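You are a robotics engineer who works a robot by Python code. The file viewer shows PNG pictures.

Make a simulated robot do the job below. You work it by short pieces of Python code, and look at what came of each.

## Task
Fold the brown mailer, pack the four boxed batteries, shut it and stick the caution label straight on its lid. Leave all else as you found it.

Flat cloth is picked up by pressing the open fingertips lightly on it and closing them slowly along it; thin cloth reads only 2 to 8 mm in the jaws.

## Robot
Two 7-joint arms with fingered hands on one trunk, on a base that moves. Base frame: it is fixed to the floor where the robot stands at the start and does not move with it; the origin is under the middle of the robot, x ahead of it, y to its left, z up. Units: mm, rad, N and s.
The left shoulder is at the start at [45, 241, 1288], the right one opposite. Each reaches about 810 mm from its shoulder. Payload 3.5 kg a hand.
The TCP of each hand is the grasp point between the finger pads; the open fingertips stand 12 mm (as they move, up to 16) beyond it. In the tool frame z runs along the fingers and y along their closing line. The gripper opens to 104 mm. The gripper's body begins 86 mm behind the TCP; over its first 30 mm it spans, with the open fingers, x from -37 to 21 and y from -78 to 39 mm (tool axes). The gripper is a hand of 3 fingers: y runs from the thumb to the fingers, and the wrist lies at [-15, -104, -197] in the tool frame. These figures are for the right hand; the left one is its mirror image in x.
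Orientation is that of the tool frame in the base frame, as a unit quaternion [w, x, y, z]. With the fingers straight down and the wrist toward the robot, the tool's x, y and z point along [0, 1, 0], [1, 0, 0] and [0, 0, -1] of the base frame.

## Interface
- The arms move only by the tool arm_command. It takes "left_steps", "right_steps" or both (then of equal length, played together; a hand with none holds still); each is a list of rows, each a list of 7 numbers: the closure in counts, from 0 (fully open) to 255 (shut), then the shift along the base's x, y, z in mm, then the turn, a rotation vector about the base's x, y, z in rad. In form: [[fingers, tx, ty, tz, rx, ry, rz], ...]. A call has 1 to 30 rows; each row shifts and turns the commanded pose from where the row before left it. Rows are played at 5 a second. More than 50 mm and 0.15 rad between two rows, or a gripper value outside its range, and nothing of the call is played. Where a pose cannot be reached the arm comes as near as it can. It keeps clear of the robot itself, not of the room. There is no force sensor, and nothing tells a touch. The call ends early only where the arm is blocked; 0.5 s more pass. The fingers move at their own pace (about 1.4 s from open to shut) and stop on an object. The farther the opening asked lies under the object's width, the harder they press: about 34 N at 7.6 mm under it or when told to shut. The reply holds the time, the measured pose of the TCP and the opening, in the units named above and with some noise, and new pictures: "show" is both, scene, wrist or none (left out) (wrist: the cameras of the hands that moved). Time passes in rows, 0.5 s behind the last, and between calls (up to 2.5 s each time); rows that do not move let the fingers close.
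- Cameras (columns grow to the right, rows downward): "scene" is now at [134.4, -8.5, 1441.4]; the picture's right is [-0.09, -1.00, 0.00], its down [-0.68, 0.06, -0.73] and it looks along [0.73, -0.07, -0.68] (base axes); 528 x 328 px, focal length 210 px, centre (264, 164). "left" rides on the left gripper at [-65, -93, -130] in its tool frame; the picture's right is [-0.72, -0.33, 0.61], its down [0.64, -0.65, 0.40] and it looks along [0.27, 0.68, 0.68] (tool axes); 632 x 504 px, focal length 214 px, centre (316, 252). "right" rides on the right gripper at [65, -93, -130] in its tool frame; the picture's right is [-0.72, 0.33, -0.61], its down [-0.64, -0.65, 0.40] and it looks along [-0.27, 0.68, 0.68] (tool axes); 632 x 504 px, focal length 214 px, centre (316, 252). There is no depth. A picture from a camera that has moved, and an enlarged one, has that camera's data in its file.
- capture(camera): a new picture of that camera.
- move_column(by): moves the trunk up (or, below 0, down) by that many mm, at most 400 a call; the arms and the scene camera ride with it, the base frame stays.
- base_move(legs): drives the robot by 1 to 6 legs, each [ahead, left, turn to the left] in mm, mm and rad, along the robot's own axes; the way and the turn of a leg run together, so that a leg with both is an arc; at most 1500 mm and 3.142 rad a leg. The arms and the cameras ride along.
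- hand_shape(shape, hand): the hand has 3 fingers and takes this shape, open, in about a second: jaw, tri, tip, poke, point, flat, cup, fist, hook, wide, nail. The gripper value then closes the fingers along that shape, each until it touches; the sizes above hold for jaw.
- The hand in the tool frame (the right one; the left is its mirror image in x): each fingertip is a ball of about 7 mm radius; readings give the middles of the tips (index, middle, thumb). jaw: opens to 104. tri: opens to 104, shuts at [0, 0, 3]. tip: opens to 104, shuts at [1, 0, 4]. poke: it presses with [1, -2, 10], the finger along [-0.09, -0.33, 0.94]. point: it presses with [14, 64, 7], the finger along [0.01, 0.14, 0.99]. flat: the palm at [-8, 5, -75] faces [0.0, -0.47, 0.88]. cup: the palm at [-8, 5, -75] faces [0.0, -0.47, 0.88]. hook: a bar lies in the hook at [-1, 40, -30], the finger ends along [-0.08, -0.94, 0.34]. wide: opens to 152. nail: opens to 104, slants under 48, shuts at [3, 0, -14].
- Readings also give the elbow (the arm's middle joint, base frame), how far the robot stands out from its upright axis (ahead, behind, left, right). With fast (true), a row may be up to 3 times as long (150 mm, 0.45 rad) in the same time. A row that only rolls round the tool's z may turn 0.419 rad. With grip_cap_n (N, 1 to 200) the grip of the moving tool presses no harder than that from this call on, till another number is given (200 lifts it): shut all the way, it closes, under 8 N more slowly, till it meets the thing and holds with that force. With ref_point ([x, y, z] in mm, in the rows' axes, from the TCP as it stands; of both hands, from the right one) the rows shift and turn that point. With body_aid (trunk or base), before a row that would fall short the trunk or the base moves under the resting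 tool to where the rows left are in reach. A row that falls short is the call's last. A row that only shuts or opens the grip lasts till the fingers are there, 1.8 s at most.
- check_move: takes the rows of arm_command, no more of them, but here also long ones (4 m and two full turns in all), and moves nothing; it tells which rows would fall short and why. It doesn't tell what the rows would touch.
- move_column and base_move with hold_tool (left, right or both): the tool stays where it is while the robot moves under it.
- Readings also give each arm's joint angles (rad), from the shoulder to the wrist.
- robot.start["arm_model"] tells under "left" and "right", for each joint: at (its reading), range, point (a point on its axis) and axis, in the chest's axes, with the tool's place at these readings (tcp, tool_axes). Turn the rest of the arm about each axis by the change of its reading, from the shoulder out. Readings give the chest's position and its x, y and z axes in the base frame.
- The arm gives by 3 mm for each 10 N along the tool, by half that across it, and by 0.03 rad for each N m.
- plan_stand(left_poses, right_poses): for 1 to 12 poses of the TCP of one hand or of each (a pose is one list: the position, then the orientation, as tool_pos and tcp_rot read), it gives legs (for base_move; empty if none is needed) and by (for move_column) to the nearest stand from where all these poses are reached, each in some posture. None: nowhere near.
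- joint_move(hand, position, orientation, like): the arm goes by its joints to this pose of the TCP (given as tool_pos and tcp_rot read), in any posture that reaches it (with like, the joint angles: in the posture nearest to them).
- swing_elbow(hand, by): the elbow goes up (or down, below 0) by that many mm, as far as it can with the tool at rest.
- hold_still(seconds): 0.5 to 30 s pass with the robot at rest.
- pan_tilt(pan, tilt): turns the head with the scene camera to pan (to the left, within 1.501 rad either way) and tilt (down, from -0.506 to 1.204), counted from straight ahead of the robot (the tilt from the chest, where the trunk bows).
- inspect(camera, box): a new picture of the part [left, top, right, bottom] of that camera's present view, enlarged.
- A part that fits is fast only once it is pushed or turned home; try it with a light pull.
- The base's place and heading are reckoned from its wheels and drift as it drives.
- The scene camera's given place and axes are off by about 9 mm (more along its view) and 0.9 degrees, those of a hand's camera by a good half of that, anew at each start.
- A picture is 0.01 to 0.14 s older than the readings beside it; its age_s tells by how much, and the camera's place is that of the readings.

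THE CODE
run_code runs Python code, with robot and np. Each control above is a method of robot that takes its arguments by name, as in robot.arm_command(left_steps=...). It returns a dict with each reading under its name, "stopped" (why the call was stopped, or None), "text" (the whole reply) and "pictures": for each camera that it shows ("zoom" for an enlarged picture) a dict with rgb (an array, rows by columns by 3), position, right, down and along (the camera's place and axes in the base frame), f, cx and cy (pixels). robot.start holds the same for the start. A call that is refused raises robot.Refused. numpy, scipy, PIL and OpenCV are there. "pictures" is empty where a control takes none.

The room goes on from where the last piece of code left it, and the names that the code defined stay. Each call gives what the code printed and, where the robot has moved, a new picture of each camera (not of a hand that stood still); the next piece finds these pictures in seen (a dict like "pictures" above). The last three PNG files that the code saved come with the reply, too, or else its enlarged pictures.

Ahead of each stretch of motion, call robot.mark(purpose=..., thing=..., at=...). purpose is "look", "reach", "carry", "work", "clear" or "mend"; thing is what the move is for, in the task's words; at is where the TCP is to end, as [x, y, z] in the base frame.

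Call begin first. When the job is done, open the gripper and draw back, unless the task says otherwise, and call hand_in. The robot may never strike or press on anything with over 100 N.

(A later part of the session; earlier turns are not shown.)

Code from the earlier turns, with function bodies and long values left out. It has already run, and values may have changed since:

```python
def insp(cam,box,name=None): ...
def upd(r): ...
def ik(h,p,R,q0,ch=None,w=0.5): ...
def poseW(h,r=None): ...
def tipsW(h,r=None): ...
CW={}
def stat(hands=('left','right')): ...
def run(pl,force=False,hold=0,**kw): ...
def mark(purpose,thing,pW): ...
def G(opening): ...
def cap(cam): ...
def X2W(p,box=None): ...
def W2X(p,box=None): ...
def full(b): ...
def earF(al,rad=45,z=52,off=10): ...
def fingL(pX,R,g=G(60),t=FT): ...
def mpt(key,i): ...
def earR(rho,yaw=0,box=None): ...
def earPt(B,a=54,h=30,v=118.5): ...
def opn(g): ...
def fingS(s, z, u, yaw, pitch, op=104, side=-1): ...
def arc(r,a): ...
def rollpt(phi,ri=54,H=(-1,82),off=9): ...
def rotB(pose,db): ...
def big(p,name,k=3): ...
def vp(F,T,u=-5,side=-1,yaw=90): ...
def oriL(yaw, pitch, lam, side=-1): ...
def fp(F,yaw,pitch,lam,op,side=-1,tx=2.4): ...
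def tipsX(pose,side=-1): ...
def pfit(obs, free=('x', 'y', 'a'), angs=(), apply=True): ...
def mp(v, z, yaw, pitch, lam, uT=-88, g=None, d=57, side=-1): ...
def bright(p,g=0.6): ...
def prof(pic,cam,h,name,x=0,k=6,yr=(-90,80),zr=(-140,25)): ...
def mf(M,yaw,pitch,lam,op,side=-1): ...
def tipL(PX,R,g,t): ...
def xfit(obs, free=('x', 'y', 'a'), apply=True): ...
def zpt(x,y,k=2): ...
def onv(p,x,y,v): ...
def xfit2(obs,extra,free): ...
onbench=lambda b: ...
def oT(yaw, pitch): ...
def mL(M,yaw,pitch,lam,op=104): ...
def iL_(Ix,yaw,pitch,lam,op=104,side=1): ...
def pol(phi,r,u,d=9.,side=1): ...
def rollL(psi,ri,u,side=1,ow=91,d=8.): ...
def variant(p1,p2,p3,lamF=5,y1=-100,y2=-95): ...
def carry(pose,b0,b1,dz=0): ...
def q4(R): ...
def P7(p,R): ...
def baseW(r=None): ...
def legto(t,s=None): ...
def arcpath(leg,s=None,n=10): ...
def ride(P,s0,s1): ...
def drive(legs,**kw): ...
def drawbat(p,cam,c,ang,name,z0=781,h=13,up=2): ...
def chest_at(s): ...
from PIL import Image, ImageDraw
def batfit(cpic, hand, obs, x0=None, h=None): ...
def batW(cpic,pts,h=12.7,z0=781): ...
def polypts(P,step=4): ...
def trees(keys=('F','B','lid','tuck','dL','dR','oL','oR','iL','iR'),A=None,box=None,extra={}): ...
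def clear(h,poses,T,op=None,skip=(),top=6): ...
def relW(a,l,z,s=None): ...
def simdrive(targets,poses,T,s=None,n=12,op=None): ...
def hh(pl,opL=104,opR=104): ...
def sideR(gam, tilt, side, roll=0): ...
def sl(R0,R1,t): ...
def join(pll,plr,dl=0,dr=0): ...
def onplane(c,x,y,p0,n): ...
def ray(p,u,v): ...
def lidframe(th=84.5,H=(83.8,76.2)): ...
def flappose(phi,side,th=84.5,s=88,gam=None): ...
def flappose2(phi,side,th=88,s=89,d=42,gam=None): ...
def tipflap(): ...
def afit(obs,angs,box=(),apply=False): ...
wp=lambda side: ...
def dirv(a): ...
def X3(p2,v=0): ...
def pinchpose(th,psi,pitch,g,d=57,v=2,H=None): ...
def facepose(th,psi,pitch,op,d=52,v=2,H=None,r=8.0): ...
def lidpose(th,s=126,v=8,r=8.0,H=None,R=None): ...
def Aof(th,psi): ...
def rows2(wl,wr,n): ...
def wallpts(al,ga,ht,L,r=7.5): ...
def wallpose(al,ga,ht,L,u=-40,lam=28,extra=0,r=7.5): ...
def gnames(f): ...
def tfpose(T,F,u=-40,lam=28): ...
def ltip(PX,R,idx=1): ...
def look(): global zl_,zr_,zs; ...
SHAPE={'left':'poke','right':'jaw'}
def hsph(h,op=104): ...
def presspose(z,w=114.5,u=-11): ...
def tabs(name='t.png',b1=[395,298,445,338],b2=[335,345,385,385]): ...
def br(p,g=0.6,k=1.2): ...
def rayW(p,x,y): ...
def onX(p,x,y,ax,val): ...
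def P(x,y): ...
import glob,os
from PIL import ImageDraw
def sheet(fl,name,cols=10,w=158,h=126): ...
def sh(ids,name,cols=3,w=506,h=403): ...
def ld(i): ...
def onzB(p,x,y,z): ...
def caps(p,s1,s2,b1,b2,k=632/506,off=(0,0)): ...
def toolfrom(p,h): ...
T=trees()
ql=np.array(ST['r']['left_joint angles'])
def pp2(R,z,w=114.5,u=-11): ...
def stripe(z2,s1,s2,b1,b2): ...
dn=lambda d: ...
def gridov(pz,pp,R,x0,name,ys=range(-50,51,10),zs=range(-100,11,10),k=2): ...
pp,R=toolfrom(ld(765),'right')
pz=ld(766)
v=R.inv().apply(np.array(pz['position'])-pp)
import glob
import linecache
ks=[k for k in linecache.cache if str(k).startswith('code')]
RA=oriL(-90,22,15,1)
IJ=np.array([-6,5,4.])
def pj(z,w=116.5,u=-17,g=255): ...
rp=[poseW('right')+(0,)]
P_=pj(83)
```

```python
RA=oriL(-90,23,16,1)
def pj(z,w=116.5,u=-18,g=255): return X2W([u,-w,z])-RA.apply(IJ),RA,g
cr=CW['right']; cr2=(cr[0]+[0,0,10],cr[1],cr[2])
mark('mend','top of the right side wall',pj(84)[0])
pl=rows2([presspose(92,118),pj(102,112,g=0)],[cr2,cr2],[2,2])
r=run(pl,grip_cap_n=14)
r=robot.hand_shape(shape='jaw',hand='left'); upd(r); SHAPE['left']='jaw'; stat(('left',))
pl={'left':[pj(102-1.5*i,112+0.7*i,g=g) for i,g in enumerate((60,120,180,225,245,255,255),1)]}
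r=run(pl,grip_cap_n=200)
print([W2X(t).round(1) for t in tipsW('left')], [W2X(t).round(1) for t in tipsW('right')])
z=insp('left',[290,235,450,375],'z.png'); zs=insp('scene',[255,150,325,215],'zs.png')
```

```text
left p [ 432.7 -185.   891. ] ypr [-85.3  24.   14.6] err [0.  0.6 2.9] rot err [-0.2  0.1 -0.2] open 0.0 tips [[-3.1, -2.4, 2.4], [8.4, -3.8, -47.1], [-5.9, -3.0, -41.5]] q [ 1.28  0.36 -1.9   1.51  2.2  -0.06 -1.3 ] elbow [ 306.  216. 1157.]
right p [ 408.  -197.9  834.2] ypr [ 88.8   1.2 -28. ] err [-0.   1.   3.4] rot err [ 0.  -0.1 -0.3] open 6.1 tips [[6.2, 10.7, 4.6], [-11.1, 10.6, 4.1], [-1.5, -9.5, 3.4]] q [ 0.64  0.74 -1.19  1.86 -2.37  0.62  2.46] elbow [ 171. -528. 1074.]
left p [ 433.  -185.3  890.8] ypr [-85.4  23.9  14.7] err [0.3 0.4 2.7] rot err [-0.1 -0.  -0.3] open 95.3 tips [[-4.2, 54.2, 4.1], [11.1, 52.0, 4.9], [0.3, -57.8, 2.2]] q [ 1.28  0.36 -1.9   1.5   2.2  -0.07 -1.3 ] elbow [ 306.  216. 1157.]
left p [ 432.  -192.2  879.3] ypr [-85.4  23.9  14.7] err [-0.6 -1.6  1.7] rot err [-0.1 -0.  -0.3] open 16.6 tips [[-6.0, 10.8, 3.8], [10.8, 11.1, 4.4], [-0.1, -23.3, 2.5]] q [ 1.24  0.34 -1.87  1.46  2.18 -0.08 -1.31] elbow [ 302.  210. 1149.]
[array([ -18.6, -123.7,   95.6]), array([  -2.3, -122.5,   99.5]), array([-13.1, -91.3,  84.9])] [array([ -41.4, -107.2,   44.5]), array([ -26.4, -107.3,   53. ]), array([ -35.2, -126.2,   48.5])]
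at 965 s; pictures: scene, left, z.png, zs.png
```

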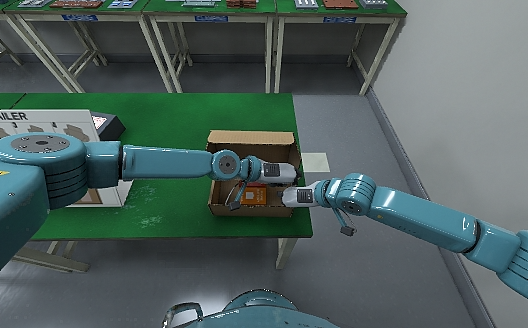

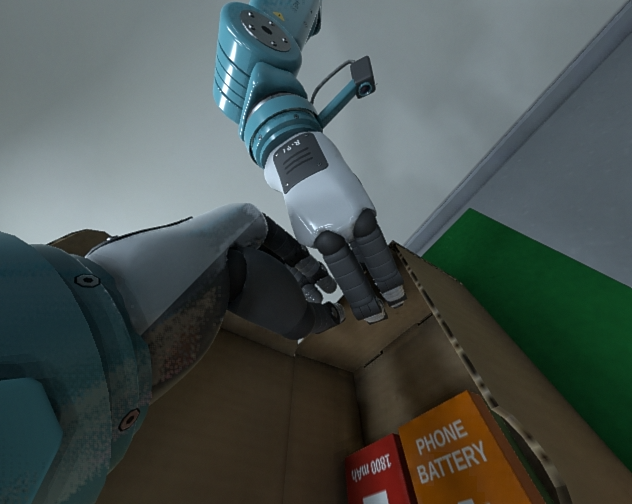

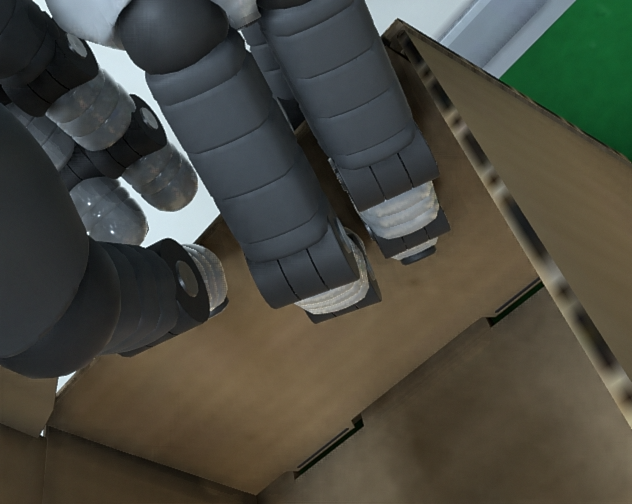

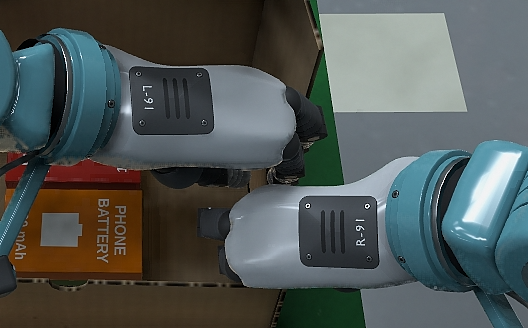

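```python
r=robot.capture(camera='left'); print(r['text'][:400])
z=insp('left',[290,245,400,335]); Image.fromarray(br(z)).save('z.png')
zr=insp('right',[330,250,450,385]); Image.fromarray(br(zr)).save('zr.png')
```

```text
taken
at 965 s; pictures: z.png, zr.png
```

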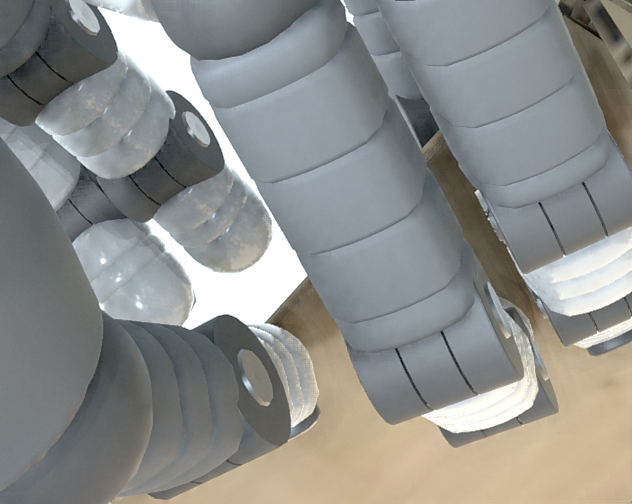

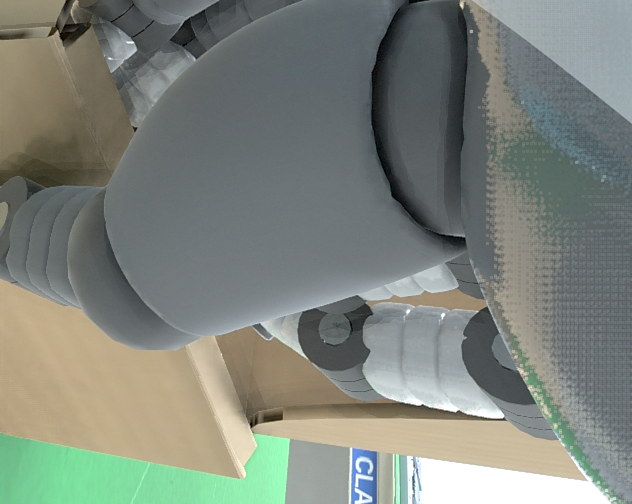

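```python
r=run({'left':[CW['left']]*2})
print(r['time_s'],[W2X(t).round(1) for t in tipsW('left')], r['right_fingertips'],r['right_opening'])
z=insp('left',[290,245,400,335]); Image.fromarray(br(z)).save('z.png')
```

```text
left p [ 432.1 -191.9  879.2] ypr [-85.4  23.9  14.7] err [-0.5 -1.3  1.6] rot err [-0.1 -0.  -0.3] open 0.0 tips [[-6.1, 3.2, 4.3], [11.0, 1.5, 3.5], [-0.8, -4.9, 2.1]] q [ 1.24  0.34 -1.87  1.46  2.18 -0.08 -1.31] elbow [ 302.  210. 1149.]
966.1 [array([ -18.5, -116.7,   92.1]), array([  -2.3, -113. ,   96.5]), array([ -14. , -107.8,   92.2])] [[6.2, 10.7, 4.6], [-11.1, 10.6, 4.1], [-1.1, -8.3, 3.5]] 5.2
at 966 s; pictures: scene, left, z.png
```

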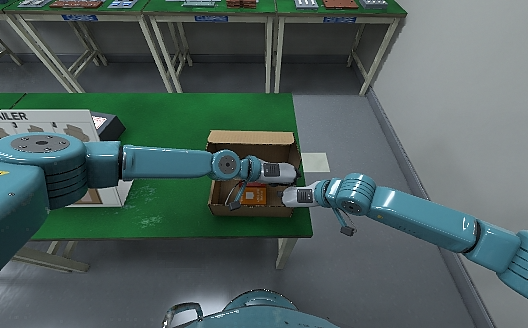

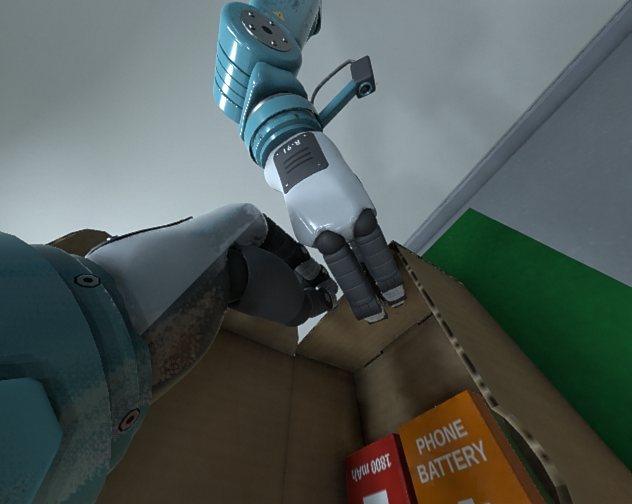

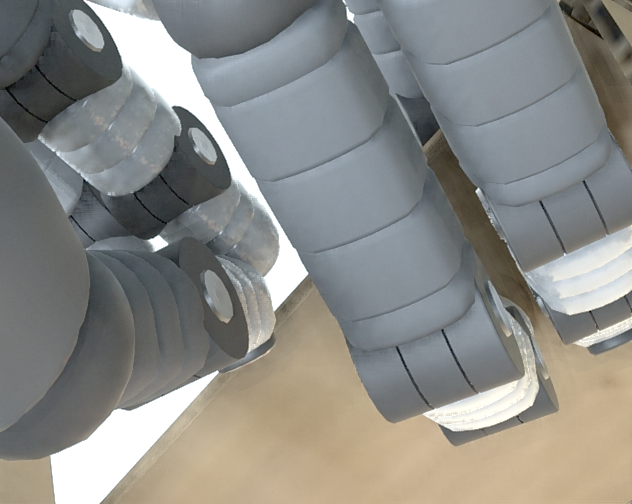

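```python
p0,R_,_=CW['left']; cr=CW['right']
r=run({'right':[cr]},grip_cap_n=11)
pl={'left':[(p0+[0,0,-d],R_,255) for d in (5,9,13,17,20)]}
r=run(pl,hold=1)
print([W2X(t).round(1) for t in tipsW('left')], [W2X(t).round(1) for t in tipsW('right')])
z=insp('left',[290,245,450,385],'z.png'); zz=tabs(b1=[398,300,448,340],b2=[340,335,390,375])
```

```text
right p [ 407.8 -197.8  834.4] ypr [ 88.6   1.4 -28.1] err [-0.2  1.   3.6] rot err [ 0.2 -0.1 -0.3] open 4.5 tips [[6.8, 9.9, 4.3], [-11.1, 10.6, 4.1], [-1.1, -8.3, 3.5]] q [ 0.64  0.74 -1.19  1.86 -2.37  0.62  2.46] elbow [ 171. -529. 1076.]
left p [ 433.5 -192.9  869.1] ypr [-85.3  24.5  14.6] err [ 0.9 -2.3 11.5] rot err [-0.7  0.  -0.4] open 0.0 tips [[-5.9, 1.0, 3.1], [11.6, -1.7, 2.5], [1.3, -4.9, 2.3]] q [ 1.16  0.33 -1.79  1.42  2.15 -0.13 -1.36] elbow [ 290.  209. 1128.]
[array([ -17.2, -115.2,   82.3]), array([  -0.5, -110.7,   86.1]), array([ -10.5, -108.7,   82.4])] [array([ -44.7, -108.5,   43.3]), array([ -29.1, -108.5,   52.6]), array([ -36.8, -128.2,   48.3])]
at 969 s; pictures: scene, left, z.png, t.png
```

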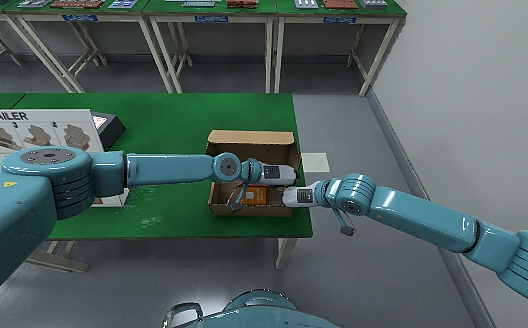

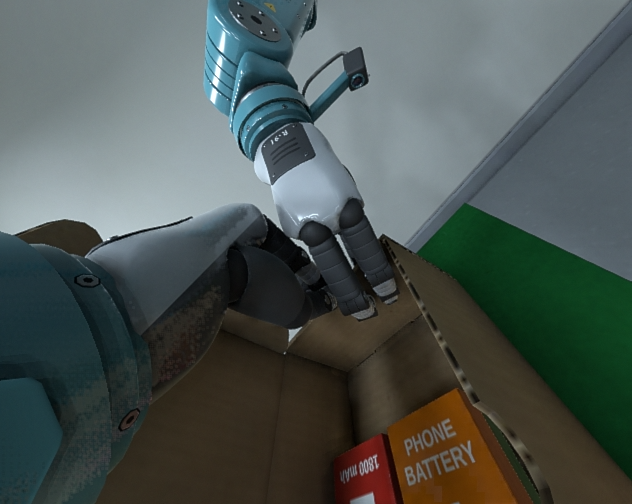

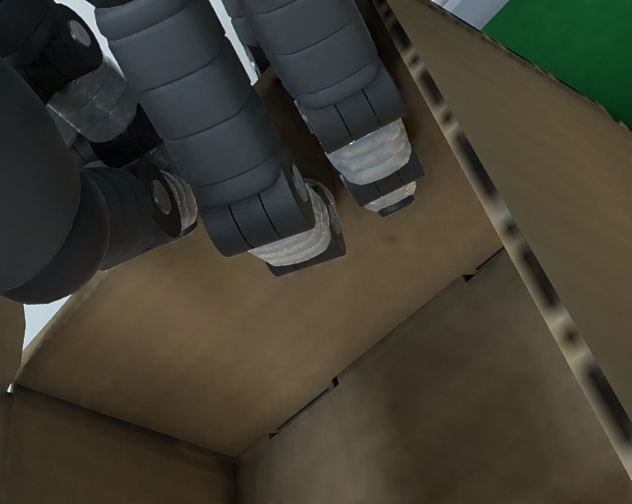

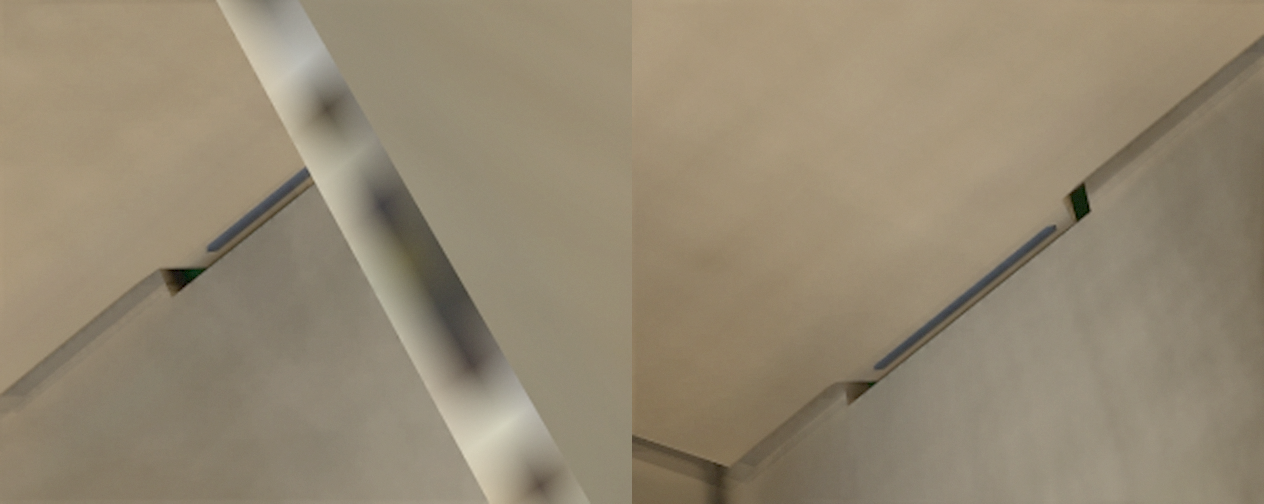

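```python
print(stripe(zz[1],(849,406),(1091,210),(876,368),(1055,228)))
p1,R_,_=CW['left']
pl={'left':[(p1+[0,0,-d],R_,255) for d in (3,5.5,7)]}
r=run(pl,hold=1)
print([W2X(t).round(1) for t in tipsW('left')], [W2X(t).round(1) for t in tipsW('right')])
z=insp('left',[290,245,450,385],'z.png'); zz=tabs(b1=[398,300,448,340],b2=[340,335,390,375])
```

```text
[(-1, 1.89, -1.06), (-0.5, 1.44, -0.56), (0, 0.99, -0.06), (0.5, 0.55, 0.44), (1, 0.1, 0.94), (1.5, -0.35, 1.44), (2, -0.8, 1.94)]
left p [ 434.2 -192.7  868.4] ypr [-85.1  24.9  14.8] err [ 1.6 -2.1 17.8] rot err [-1.  -0.2 -0.3] open 0.0 tips [[-7.2, 0.8, 3.0], [11.6, -1.7, 2.5], [1.5, -6.4, 2.5]] q [ 1.14  0.34 -1.77  1.41  2.15 -0.14 -1.37] elbow [ 290.  208. 1121.]
[array([ -17.8, -114.9,   81.3]), array([   0.1, -110.4,   85.5]), array([  -9.5, -107.2,   81. ])] [array([ -44.7, -108.4,   43.2]), array([ -29.1, -108.4,   52.5]), array([ -36.8, -128.1,   48.2])]
at 970 s; pictures: scene, z.png, t.png
```

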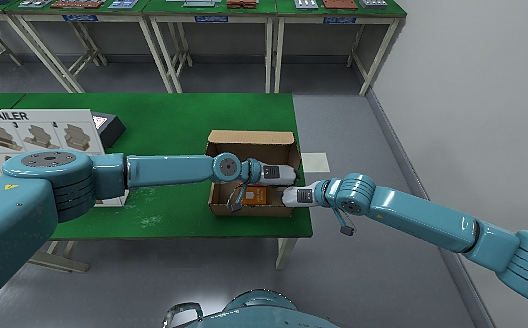

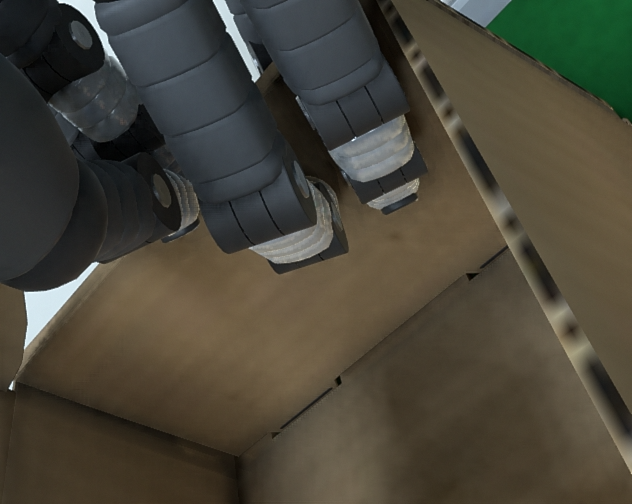

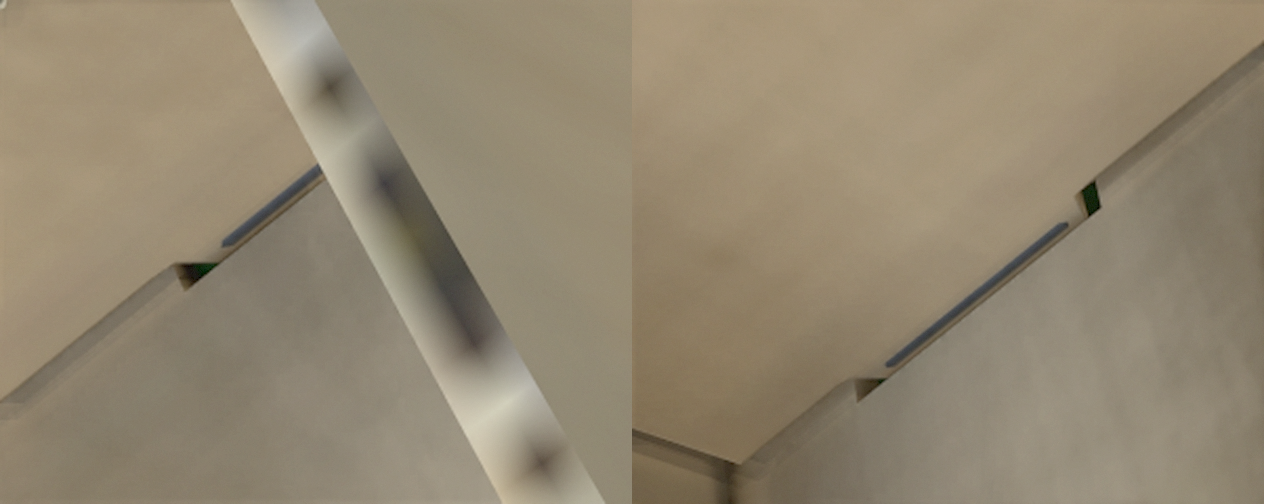

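```python
print(stripe(zz[1],(858,403),(1101,207),(887,364),(1067,225)))
za=insp('right',[295,235,355,283]); zb=insp('right',[345,340,405,388])
Image.fromarray(np.hstack([br(za),br(zb)])).save('ra.png')
zc=insp('left',[355,210,415,258]); zd=insp('left',[260,325,320,373])
Image.fromarray(np.hstack([br(zc),br(zd)])).save('la.png')
```

```text
[(-1, 1.81, -0.85), (-0.5, 1.36, -0.34), (0, 0.91, 0.16), (0.5, 0.46, 0.67), (1, 0.01, 1.18), (1.5, -0.43, 1.68), (2, -0.88, 2.19)]
at 970 s; pictures: ra.png, la.png
```

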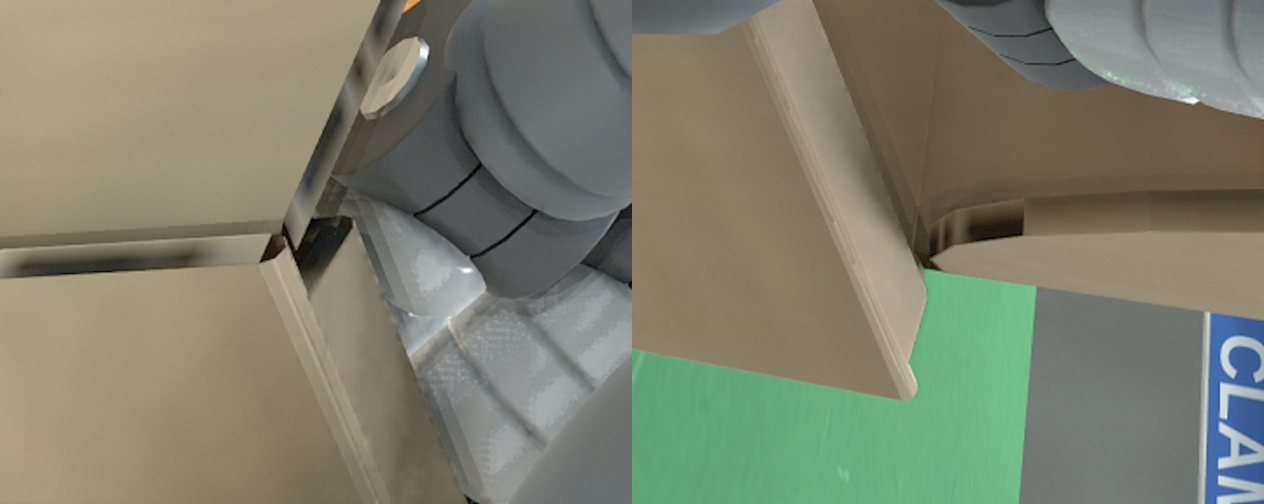

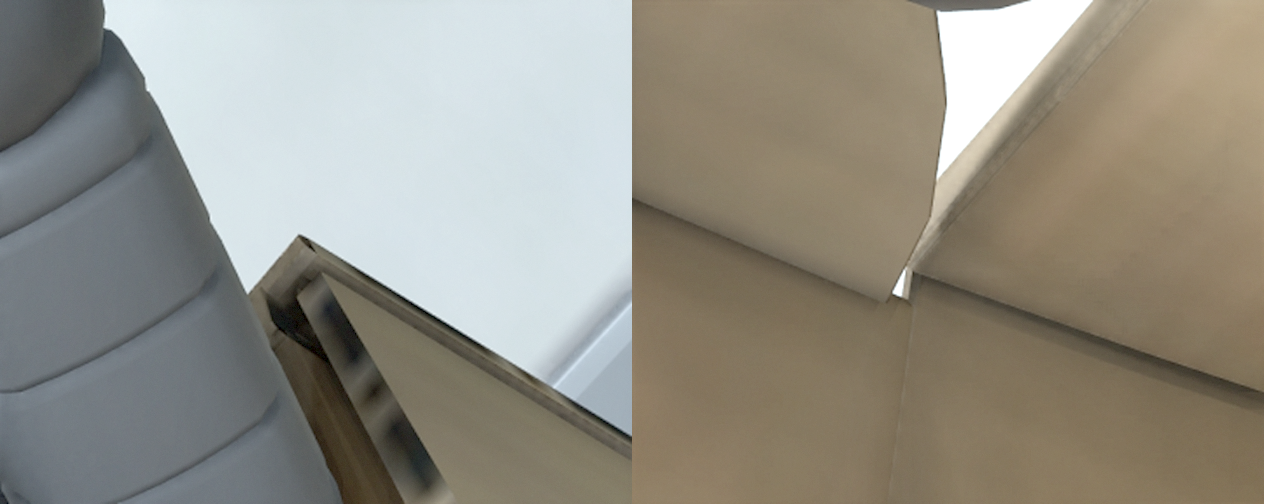

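```python
for n,(x,y) in dict(spine_top_out=(310,296),spine_top_in=(352,224)).items(): print(n,onX(za,x,y,0,-72).round(1))
for n,(x,y) in dict(spine_top_out=(909-632,362),spine_top_in=(927-632,295)).items(): print(n,onX(zb,x,y,0,72).round(1))
```

```text
spine_top_out [ -72.  -120.9   74.1]
spine_top_in [ -72.  -114.3   74.9]
spine_top_out [  72.  -127.    76.3]
spine_top_in [  72.  -120.6   77.2]
at 970 s; pictures: none, as the robot has not moved
```

```python
cr=CW['right']
r=run({'right':[(cr[0]+[0,0,1.5],cr[1],G(20))]},hold=1)
stat(('left',))
print([W2X(t).round(1) for t in tipsW('left')], [W2X(t).round(1) for t in tipsW('right')])
z=insp('left',[290,245,450,385],'z.png'); zz=tabs(b1=[398,300,448,340],b2=[340,335,390,375])
```

```text
right p [ 408.9 -200.   832.2] ypr [ 88.9   1.  -27.9] err [ 0.8 -1.2 -0.1] rot err [-0.2  0.1 -0.3] open 18.5 tips [[5.6, 17.3, 4.1], [-10.8, 17.5, 3.6], [0.4, -18.5, 2.4]] q [ 0.64  0.74 -1.2   1.85 -2.36  0.62  2.45] elbow [ 170. -526. 1073.]
left p [ 434.2 -193.   868.2] ypr [-85.   25.   14.6] err [ 1.6 -2.4 17.6] rot err [-1.2 -0.  -0.2] open 0.0 tips [[-7.4, 0.9, 3.8], [11.6, -1.7, 2.5], [1.5, -6.4, 2.5]] q [ 1.14  0.34 -1.76  1.4   2.15 -0.14 -1.38] elbow [ 288.  207. 1123.]
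[array([ -17.7, -115.6,   80.4]), array([   0.2, -110.7,   85.2]), array([  -9.5, -107.5,   80.8])] [array([ -40. , -102.9,   43.2]), array([ -25.8, -102.6,   51.3]), array([ -35.7, -138.7,   46.6])]
at 971 s; pictures: scene, right, z.png, t.png
```

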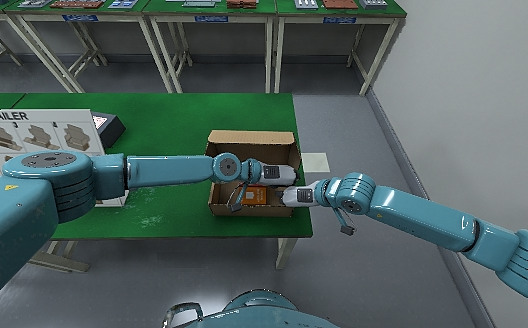

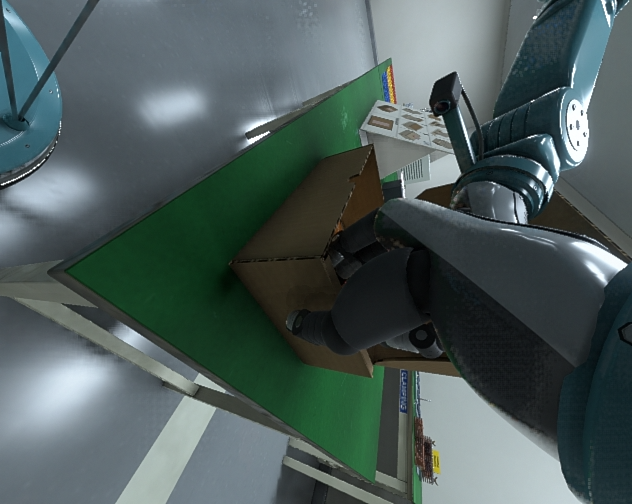

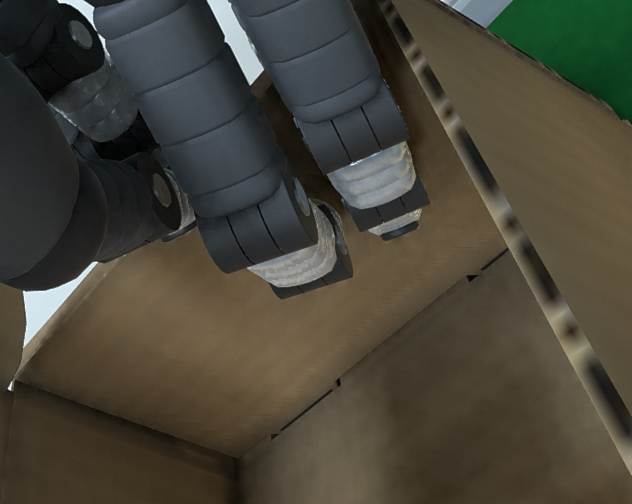

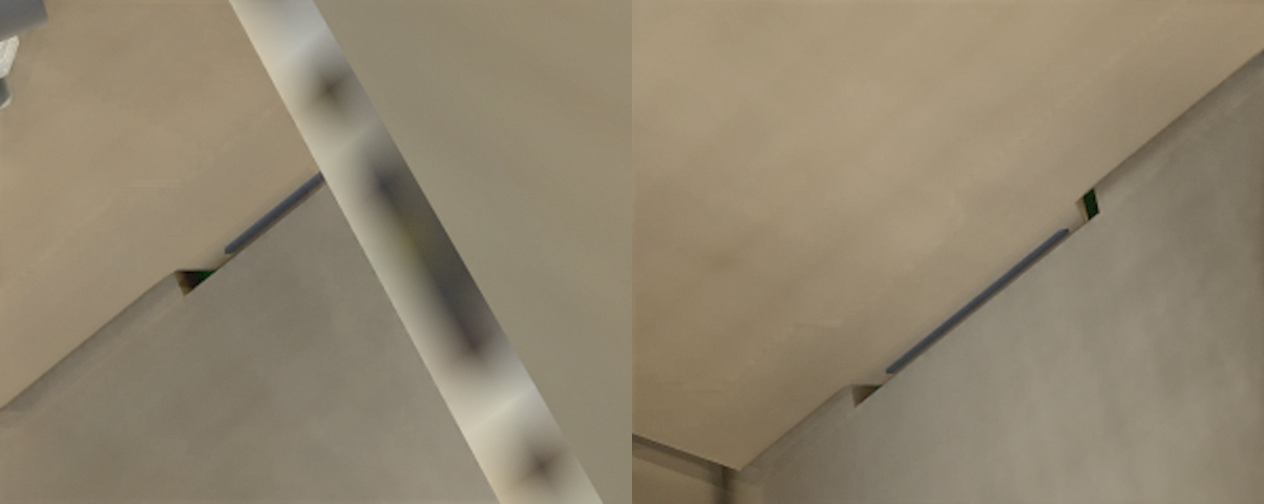

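```python
print(stripe(zz[1],(855,408),(1099,212),(887,372),(1068,230)))
p1,R_,_=CW['left']
mark('clear','right side wall of the mailer',p1+[0,0,32])
pl={'left':[(p1+[0,0,d],R_,g) for d,g in ((4,255),(9,255),(14,255),(19,255),(26,245),(32,G(8)))]}
r=run(pl,hold=1)
print([W2X(t).round(1) for t in tipsW('left')])
z=insp('left',[290,245,450,385],'z.png'); zz=tabs(b1=[400,308,450,348],b2=[345,345,395,385])
za=insp('right',[295,235,355,283]); zb=insp('right',[345,340,405,388])
Image.fromarray(np.hstack([br(za),br(zb)])).save('ra.png')
```

```text
[(-1, 1.52, -0.55), (-0.5, 1.07, -0.05), (0, 0.62, 0.46), (0.5, 0.18, 0.97), (1, -0.27, 1.47), (1.5, -0.72, 1.98), (2, -1.17, 2.49)]
left p [ 433.3 -192.7  884.2] ypr [-85.4  23.8  14.6] err [ 0.8 -2.1  1.6] rot err [ 0.   0.1 -0.3] open 7.5 tips [[-6.4, 11.6, 4.2], [11.2, 11.5, 3.7], [-0.8, -12.5, 3.4]] q [ 1.26  0.34 -1.88  1.48  2.15 -0.08 -1.26] elbow [ 301.  210. 1151.]
[array([ -17.6, -125.1,  100.4]), array([  -0.8, -123.1,  105.2]), array([ -12.3, -102.1,   93.1])]
at 973 s; pictures: scene, left, z.png, t.png, ra.png
```

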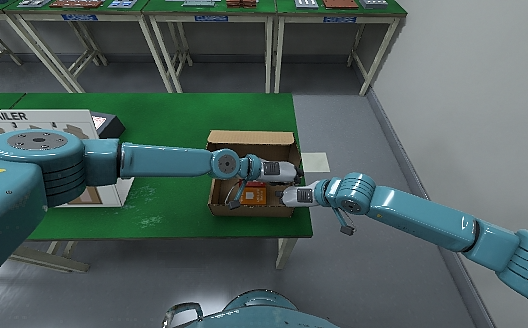

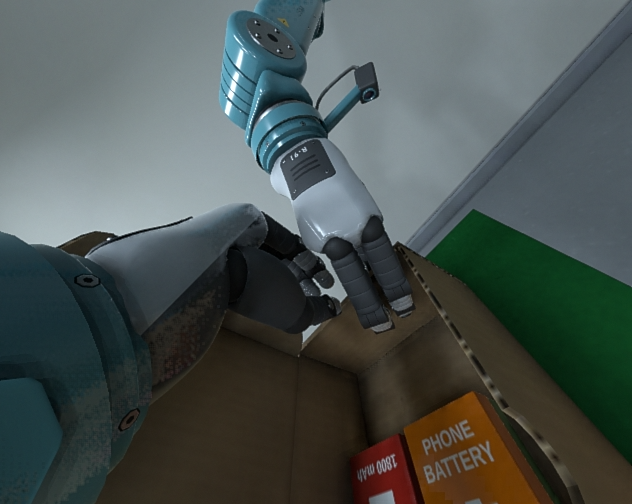

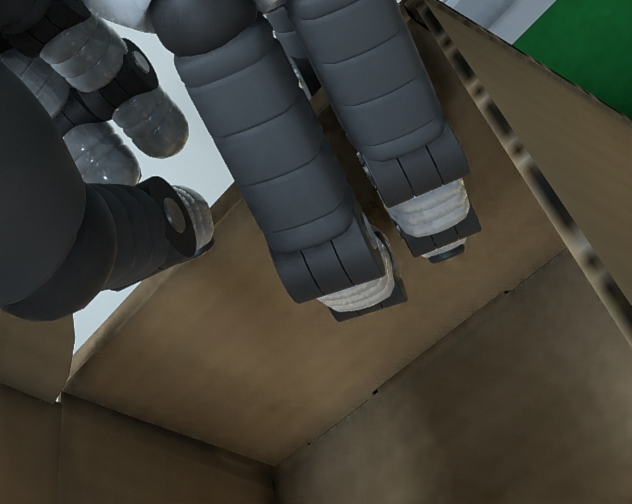

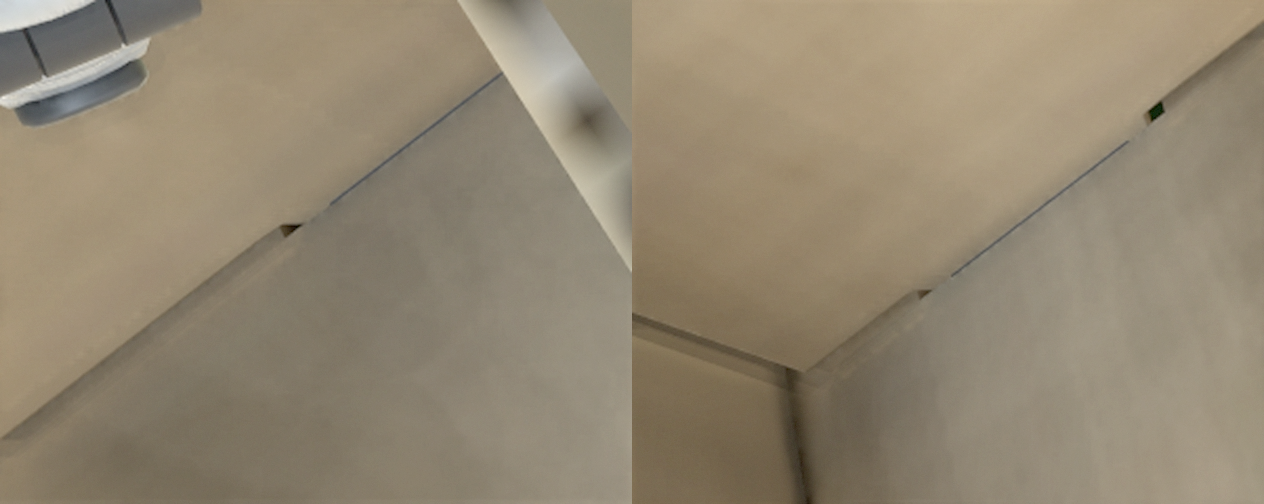

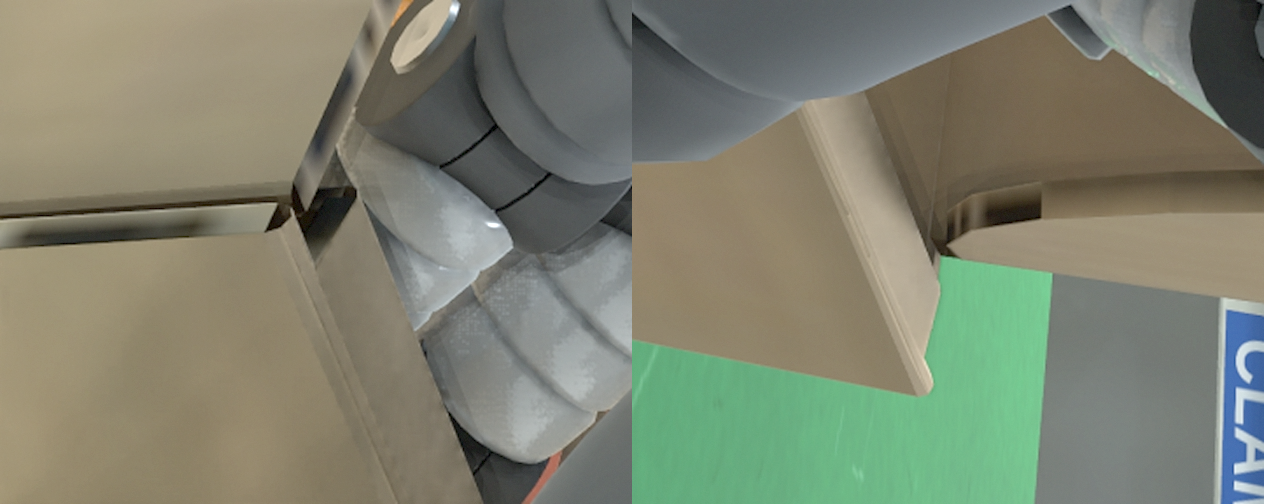

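```python
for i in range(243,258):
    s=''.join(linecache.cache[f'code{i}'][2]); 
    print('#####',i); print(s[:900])
fl=[f for f in sorted(glob.glob('pics/*.png'),key=lambda f:int(os.path.basename(f).split('_')[0])) if 984<=int(os.path.basename(f).split('_')[0])<=1020]
print(fl)
sheet([f for f in fl if 'left' in f][-6:],'sh1.png',3,632,504); sheet([f for f in fl if 'scene' in f][-4:],'sh2.png',2,792,492);sheet([f for f in fl if 'right' in f][-6:],'sh3.png',3,632,504)
```

```text
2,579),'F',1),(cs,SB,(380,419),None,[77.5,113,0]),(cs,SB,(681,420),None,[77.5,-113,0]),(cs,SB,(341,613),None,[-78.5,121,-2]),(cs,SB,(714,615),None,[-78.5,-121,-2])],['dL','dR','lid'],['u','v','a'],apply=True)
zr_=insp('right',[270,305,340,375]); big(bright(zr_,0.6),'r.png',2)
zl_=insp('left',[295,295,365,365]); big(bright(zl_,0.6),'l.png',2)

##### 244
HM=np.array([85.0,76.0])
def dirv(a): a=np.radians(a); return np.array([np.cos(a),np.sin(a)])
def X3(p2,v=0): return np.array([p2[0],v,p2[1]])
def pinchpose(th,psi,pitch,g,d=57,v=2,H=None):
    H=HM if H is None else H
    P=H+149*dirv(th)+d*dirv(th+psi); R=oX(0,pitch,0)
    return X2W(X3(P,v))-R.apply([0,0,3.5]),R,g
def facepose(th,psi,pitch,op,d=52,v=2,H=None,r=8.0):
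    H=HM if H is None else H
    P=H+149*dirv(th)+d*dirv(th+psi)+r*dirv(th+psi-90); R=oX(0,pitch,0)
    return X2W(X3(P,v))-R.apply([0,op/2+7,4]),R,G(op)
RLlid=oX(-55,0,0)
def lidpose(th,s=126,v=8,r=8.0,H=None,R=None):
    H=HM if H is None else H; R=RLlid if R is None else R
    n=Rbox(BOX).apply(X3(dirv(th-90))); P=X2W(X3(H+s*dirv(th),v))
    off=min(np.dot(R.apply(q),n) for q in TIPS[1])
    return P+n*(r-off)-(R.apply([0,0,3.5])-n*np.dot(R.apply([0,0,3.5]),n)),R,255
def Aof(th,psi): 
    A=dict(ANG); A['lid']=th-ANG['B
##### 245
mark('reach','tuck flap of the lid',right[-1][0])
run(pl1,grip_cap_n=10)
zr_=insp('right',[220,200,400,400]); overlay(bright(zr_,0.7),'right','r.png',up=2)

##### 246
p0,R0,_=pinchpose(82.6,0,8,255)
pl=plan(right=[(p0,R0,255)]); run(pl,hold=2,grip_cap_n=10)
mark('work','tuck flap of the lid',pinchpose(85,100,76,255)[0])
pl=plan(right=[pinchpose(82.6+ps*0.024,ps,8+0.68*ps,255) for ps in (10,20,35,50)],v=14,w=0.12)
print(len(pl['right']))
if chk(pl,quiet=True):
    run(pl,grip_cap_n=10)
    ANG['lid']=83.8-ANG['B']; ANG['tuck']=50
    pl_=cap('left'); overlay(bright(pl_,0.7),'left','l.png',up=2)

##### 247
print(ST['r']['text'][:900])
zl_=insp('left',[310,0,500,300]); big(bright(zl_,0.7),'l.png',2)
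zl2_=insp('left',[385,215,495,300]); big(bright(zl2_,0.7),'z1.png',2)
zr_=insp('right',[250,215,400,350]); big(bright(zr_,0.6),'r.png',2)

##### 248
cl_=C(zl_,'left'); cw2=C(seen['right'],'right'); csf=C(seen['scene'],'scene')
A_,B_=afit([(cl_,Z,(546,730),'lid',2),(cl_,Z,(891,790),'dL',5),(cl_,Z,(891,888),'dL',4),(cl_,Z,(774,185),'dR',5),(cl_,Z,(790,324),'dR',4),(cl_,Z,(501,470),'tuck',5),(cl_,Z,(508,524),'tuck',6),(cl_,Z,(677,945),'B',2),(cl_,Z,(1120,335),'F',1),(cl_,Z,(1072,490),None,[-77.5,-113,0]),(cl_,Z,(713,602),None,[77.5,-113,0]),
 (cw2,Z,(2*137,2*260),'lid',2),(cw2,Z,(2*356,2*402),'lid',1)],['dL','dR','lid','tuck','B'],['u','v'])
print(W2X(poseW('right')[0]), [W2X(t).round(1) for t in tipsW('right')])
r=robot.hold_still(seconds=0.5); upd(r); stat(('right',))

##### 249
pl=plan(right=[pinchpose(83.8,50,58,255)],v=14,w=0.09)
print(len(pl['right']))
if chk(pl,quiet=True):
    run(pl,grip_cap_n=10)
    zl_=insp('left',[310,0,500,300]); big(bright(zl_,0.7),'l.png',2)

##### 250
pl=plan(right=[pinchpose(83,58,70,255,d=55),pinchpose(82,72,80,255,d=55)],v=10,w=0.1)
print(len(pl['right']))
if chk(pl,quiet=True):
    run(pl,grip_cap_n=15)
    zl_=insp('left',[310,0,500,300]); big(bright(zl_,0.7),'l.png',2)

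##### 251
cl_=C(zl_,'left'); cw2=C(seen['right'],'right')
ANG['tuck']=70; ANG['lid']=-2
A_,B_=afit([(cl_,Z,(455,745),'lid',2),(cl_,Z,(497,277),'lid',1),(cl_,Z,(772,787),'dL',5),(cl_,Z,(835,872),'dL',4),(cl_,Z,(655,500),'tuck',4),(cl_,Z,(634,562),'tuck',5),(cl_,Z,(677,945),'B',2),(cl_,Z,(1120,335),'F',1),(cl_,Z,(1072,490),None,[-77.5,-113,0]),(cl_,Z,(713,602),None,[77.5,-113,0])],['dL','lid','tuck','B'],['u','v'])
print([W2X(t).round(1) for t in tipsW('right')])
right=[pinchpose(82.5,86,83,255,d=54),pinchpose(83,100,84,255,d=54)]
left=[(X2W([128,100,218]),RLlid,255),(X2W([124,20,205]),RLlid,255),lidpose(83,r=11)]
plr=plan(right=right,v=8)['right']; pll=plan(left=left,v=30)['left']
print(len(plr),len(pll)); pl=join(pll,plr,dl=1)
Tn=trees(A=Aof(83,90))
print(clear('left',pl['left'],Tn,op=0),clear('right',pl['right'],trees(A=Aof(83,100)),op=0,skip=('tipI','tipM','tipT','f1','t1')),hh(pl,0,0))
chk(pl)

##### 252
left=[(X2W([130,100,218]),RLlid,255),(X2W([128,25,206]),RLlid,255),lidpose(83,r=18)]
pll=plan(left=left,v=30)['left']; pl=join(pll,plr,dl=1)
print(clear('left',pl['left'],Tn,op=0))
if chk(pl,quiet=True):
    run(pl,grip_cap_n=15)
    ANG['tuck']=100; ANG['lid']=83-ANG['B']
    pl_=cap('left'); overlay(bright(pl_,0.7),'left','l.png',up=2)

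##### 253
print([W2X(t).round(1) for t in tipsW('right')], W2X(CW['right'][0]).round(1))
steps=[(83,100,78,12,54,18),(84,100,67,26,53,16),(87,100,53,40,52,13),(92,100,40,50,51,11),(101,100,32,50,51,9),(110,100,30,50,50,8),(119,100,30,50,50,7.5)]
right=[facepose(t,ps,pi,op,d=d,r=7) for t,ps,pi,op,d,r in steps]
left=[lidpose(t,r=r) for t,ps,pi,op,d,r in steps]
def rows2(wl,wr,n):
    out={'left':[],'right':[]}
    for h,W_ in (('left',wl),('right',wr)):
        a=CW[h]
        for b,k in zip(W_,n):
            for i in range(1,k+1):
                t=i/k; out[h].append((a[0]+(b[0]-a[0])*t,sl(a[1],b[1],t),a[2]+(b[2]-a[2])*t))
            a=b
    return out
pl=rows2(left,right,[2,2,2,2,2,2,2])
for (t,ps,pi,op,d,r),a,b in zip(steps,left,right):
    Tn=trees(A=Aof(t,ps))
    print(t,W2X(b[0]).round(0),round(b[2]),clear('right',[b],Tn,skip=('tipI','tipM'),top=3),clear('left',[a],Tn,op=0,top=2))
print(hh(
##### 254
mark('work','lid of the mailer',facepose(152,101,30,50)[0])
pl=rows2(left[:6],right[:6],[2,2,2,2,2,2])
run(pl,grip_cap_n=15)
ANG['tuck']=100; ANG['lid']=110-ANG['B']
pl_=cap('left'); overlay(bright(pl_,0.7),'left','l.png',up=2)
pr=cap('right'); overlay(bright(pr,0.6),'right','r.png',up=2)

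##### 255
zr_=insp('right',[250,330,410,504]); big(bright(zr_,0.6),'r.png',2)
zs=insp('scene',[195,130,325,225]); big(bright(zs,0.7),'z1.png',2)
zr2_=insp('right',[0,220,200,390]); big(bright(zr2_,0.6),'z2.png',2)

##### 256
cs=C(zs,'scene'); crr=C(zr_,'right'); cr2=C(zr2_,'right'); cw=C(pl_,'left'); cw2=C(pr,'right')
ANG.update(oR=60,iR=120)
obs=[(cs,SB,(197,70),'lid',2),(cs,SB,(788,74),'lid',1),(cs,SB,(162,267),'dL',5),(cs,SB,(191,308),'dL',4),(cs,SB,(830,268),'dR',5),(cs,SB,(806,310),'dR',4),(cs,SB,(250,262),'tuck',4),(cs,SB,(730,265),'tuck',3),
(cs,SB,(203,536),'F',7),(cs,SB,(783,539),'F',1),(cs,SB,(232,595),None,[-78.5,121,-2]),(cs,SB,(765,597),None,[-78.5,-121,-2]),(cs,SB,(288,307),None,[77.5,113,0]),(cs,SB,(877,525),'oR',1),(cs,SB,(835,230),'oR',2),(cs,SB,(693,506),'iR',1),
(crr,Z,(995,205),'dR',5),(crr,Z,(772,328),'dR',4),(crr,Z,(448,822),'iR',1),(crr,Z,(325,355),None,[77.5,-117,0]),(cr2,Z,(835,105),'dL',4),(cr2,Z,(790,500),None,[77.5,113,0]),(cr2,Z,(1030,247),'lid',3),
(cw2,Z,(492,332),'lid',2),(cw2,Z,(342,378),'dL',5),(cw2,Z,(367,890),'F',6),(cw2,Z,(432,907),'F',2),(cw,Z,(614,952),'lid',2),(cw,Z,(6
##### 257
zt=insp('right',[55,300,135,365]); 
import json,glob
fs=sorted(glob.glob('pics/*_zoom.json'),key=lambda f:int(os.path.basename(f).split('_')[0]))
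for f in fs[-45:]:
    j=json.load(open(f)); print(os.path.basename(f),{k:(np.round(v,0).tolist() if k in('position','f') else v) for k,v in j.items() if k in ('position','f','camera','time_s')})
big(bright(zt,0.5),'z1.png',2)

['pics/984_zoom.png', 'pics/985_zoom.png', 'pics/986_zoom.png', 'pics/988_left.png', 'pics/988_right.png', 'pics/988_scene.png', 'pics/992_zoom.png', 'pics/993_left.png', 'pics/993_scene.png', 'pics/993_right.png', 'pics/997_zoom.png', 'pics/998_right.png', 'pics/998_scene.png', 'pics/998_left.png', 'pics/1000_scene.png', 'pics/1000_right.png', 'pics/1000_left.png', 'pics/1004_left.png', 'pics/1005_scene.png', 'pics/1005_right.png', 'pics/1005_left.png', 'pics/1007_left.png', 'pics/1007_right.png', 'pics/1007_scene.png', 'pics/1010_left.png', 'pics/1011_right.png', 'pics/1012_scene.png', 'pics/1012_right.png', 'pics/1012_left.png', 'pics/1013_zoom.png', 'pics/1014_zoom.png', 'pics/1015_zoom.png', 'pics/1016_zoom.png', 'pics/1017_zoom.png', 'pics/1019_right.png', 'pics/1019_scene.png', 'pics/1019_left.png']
at 973 s; pictures: sh1.png, sh2.png, sh3.png
```

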